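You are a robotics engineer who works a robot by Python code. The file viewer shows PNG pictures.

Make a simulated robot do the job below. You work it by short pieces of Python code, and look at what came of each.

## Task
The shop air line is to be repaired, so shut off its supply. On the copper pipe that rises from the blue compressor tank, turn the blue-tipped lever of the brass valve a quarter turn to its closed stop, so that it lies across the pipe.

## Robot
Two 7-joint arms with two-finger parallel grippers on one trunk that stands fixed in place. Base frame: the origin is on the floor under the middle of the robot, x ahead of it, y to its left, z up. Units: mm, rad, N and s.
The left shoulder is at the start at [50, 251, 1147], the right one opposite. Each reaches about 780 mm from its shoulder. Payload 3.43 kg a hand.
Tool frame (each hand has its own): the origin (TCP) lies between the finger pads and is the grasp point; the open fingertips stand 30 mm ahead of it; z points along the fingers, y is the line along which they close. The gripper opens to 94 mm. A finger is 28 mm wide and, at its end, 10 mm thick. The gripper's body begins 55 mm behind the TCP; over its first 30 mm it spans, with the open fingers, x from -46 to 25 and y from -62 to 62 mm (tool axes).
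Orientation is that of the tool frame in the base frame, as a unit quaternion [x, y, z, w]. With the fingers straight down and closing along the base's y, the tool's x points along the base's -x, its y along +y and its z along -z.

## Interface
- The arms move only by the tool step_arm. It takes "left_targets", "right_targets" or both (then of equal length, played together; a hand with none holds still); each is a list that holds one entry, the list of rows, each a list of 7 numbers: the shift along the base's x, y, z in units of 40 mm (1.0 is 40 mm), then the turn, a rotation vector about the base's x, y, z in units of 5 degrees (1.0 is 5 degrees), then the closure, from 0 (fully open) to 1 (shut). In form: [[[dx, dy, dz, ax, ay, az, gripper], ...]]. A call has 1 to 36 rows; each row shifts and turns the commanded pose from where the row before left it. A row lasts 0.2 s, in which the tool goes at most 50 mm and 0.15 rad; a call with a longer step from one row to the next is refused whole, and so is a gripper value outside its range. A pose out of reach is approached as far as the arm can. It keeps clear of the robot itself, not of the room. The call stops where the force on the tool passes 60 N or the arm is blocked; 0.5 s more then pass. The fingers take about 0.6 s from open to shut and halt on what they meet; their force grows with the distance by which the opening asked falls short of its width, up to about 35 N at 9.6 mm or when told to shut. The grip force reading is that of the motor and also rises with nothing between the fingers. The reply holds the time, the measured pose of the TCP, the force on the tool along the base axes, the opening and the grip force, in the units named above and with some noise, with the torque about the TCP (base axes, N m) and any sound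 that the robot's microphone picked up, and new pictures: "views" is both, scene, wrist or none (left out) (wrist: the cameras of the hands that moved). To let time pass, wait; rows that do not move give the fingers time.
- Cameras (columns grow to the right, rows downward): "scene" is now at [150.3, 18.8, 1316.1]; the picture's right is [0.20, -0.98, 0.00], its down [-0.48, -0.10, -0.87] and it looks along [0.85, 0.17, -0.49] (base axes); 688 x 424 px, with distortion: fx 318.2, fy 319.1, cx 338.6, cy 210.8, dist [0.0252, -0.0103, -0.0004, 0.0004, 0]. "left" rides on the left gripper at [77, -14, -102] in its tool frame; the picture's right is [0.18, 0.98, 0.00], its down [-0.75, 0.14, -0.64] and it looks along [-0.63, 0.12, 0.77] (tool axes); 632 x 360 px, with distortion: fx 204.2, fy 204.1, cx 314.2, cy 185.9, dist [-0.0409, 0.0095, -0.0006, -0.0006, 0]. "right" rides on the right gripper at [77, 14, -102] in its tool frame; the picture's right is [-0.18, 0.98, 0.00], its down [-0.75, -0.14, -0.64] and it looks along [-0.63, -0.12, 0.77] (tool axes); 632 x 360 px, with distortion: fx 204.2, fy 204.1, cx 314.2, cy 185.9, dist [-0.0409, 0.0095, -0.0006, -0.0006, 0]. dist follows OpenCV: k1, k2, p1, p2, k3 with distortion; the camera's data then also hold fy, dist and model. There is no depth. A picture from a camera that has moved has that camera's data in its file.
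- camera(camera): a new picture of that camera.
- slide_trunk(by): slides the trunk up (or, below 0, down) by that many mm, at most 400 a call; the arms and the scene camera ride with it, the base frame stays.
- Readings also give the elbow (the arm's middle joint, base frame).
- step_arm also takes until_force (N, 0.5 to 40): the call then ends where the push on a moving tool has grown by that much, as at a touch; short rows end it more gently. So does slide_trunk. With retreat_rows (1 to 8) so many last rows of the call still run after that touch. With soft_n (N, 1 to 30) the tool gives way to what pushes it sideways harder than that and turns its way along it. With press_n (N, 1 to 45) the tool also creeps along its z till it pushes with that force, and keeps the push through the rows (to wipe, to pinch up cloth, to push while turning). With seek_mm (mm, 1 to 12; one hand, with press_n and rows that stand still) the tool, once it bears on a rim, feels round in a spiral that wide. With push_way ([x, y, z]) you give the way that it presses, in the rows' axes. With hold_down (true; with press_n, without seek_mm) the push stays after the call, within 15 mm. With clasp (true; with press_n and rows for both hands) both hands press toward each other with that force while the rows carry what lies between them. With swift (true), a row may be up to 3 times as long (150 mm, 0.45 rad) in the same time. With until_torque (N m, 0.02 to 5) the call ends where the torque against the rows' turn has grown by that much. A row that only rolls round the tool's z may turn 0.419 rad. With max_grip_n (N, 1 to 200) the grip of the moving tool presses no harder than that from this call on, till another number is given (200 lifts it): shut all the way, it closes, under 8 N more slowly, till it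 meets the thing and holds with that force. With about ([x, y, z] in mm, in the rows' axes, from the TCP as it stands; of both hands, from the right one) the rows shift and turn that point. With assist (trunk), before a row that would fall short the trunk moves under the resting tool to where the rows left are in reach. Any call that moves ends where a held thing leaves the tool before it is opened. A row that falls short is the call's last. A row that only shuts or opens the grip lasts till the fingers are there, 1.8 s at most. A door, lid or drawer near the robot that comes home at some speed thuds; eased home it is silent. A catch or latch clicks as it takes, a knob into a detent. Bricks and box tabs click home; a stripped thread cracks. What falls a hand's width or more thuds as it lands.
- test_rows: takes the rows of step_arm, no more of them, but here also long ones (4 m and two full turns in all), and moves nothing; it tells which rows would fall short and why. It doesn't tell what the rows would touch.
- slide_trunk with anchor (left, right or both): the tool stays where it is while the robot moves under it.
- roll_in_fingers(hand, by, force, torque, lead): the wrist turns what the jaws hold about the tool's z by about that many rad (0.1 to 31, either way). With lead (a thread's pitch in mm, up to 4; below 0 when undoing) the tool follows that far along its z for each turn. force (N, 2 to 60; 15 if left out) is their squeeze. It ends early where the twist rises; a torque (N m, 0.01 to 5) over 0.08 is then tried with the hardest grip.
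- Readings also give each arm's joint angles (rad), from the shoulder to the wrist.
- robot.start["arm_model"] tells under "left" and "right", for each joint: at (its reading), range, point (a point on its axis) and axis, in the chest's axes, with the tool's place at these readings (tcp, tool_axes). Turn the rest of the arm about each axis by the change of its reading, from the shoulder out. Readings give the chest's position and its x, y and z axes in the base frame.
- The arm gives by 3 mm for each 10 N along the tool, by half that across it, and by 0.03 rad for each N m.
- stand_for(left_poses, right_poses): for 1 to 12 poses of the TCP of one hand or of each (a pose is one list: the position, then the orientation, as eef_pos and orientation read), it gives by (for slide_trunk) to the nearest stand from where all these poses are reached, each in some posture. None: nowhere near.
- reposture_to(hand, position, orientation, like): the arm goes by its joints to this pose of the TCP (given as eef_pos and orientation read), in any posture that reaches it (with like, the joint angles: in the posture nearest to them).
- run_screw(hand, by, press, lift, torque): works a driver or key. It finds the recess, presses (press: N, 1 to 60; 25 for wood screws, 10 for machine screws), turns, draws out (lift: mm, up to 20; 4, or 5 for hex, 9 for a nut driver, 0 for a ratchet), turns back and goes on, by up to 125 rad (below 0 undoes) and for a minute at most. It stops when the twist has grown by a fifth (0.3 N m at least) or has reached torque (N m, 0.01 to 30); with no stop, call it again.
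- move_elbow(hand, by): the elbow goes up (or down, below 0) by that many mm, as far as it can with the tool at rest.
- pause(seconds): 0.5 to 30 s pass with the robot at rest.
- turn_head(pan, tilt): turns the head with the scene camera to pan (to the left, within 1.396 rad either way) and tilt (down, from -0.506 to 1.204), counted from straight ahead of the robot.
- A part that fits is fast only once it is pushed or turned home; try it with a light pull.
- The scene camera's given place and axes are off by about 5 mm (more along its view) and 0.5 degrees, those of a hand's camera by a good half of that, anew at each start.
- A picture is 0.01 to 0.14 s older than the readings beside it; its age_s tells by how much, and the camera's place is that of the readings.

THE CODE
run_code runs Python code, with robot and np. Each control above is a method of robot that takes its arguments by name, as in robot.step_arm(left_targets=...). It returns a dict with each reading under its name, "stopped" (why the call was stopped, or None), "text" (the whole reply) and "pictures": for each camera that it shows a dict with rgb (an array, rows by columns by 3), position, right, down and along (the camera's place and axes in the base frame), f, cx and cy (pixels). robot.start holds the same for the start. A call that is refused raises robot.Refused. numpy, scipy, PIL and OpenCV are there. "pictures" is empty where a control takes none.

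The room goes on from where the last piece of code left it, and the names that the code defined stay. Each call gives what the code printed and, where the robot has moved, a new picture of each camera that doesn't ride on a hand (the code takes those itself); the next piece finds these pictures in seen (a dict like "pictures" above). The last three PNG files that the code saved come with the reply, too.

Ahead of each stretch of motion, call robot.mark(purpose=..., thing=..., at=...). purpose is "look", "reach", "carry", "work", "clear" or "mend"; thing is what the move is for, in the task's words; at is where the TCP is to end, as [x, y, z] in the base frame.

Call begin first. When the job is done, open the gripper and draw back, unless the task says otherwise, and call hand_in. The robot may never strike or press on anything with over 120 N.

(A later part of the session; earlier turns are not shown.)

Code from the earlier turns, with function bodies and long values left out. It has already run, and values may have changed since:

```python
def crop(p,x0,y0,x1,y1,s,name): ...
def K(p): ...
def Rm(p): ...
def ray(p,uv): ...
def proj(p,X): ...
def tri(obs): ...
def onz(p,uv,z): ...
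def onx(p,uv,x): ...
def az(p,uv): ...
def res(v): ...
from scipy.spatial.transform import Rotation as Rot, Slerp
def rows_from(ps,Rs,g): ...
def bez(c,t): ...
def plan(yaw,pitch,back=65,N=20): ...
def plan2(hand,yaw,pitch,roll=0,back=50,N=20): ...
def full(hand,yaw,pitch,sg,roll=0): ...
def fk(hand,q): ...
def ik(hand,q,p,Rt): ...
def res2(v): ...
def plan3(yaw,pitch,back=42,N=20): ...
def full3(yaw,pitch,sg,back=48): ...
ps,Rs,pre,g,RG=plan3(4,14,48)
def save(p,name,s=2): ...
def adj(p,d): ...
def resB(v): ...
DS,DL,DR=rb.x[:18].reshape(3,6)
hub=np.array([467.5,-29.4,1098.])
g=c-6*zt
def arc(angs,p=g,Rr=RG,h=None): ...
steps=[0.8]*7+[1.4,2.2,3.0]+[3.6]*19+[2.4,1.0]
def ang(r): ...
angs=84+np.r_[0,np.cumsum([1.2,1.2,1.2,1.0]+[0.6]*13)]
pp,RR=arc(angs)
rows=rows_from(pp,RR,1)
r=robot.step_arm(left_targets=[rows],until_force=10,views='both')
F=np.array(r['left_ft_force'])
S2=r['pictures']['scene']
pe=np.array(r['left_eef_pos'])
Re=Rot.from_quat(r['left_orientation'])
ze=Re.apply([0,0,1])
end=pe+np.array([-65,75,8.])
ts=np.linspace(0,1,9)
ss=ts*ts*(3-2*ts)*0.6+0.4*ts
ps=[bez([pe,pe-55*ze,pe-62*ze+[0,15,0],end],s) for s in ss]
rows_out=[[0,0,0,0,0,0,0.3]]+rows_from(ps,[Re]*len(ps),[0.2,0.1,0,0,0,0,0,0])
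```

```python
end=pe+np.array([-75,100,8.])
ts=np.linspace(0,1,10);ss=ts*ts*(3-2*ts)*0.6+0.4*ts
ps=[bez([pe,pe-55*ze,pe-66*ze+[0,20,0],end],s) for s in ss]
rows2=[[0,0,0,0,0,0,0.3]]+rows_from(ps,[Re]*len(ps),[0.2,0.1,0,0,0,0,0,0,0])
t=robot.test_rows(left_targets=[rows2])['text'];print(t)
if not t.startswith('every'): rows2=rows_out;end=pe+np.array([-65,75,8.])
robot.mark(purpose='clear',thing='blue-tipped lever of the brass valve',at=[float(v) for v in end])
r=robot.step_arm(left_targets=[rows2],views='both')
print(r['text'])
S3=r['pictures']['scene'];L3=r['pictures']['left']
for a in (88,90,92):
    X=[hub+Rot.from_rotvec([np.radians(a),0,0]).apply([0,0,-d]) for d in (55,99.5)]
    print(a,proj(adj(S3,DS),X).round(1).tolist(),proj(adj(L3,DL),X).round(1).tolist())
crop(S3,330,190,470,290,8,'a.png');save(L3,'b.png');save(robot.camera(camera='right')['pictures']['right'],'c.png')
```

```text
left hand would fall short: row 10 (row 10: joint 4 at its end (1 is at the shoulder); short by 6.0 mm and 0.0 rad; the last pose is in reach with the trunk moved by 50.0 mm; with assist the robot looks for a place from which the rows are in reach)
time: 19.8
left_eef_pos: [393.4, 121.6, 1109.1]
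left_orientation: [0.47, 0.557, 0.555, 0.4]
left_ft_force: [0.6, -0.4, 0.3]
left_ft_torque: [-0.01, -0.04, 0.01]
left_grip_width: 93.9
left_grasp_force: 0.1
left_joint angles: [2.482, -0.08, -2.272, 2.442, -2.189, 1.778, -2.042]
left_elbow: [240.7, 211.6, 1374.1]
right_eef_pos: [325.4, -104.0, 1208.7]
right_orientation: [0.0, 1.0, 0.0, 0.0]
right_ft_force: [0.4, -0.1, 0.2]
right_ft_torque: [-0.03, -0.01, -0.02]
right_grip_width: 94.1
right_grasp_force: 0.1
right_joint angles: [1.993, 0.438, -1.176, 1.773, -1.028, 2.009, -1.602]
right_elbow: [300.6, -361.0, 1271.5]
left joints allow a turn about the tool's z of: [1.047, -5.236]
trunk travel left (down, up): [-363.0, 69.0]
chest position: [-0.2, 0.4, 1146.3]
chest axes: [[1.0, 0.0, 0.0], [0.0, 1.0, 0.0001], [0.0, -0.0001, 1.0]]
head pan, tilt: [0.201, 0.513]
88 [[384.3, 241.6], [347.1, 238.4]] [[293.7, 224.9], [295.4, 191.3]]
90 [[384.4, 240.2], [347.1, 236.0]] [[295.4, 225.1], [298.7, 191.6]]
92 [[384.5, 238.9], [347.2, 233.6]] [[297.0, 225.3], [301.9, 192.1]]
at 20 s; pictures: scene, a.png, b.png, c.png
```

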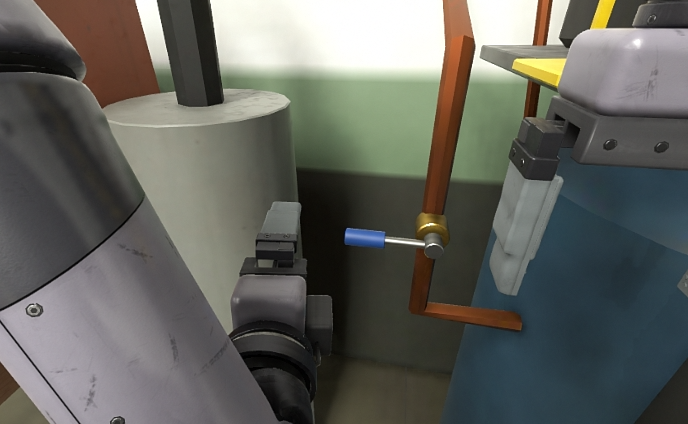

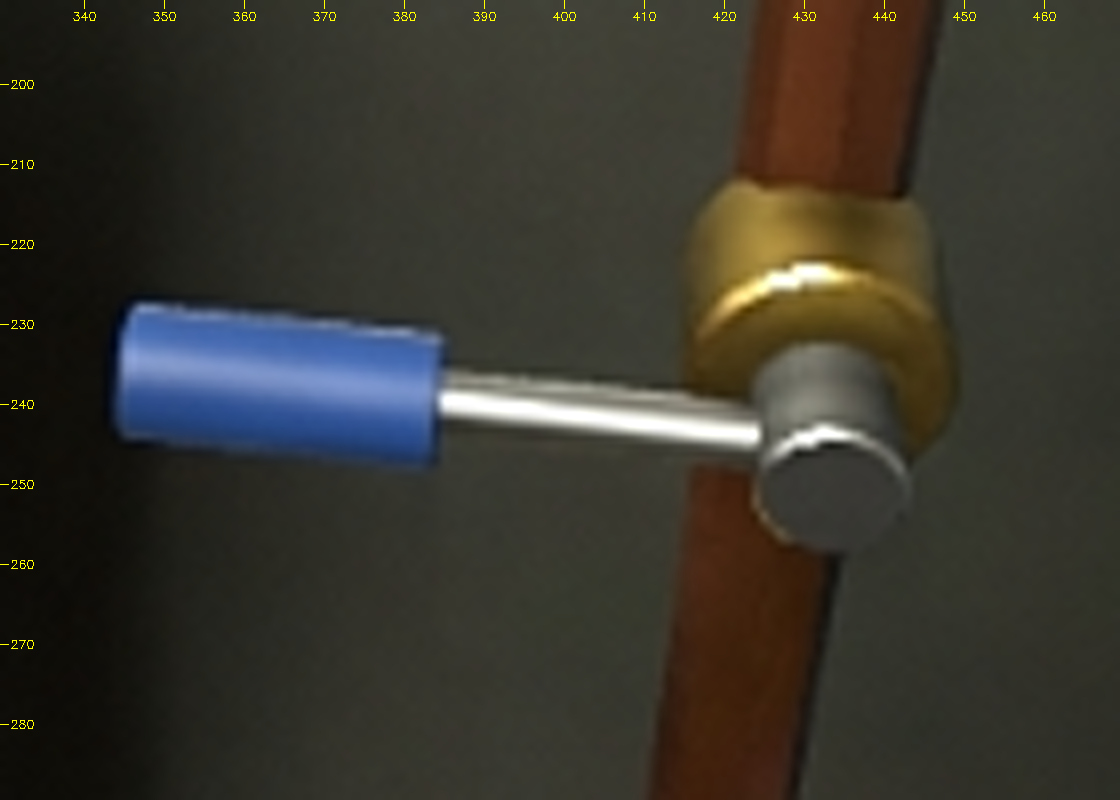

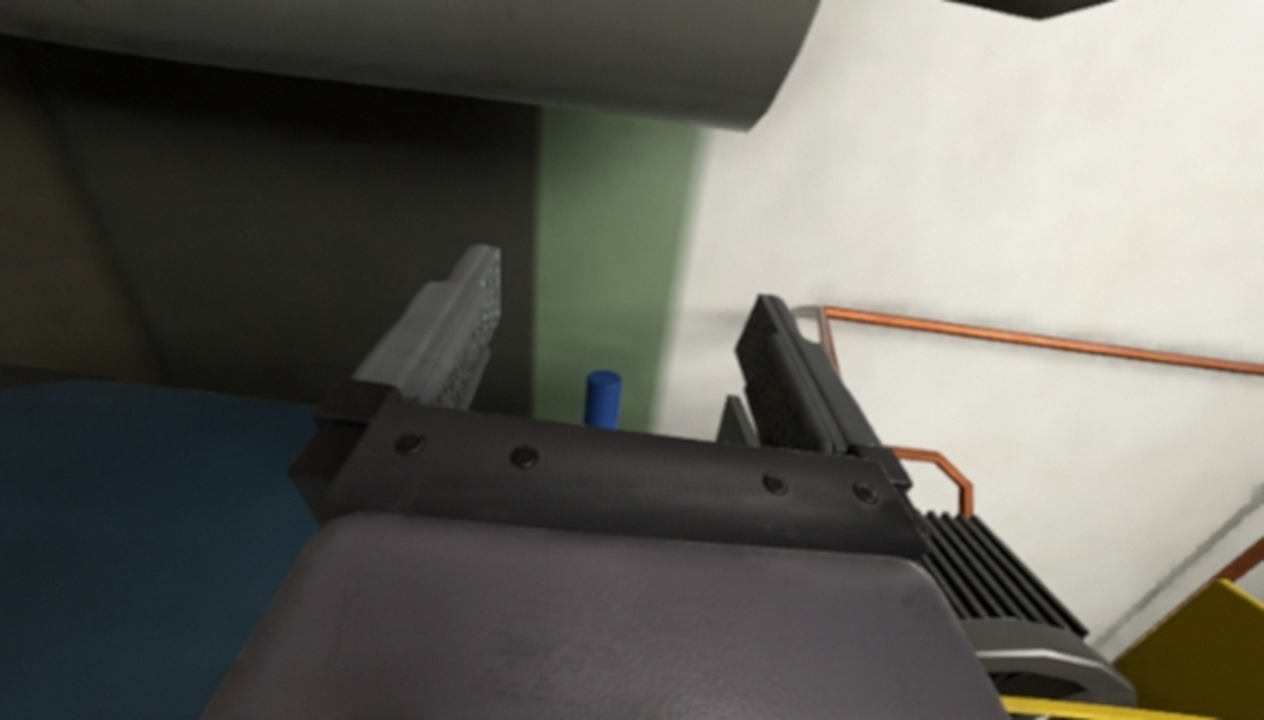

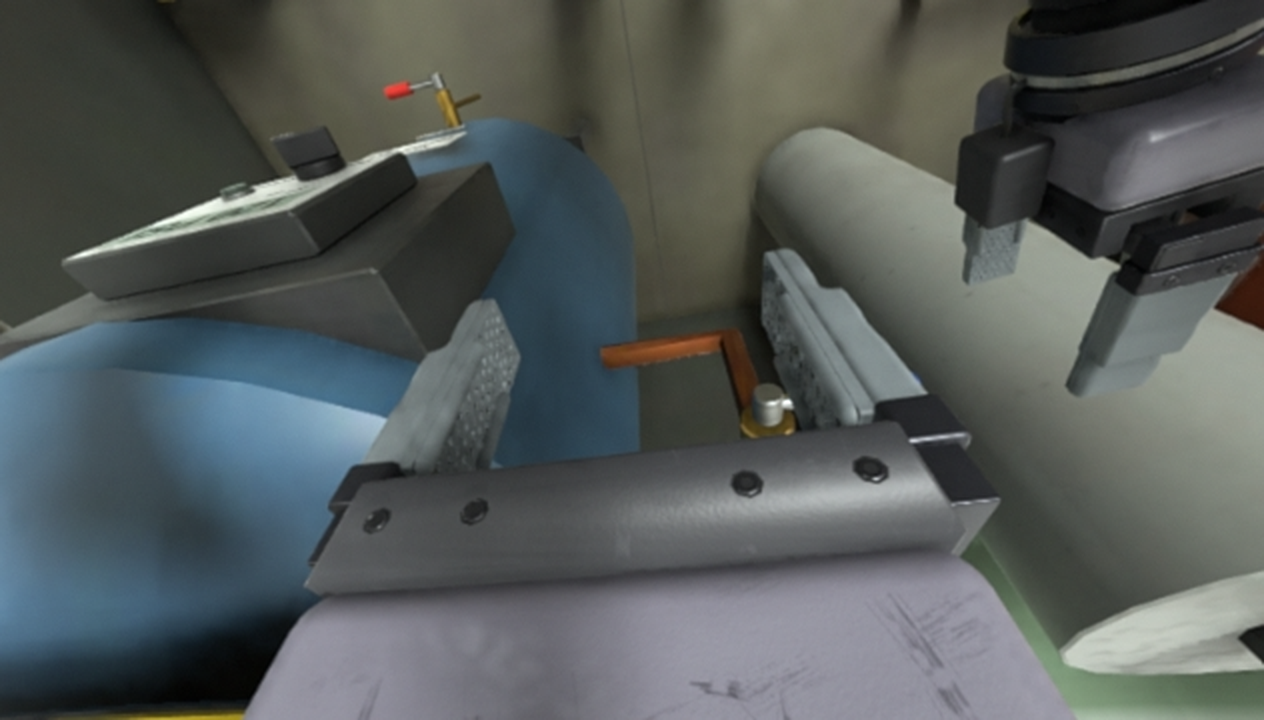

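Request:
hand_in()

```text
Handed in.
```

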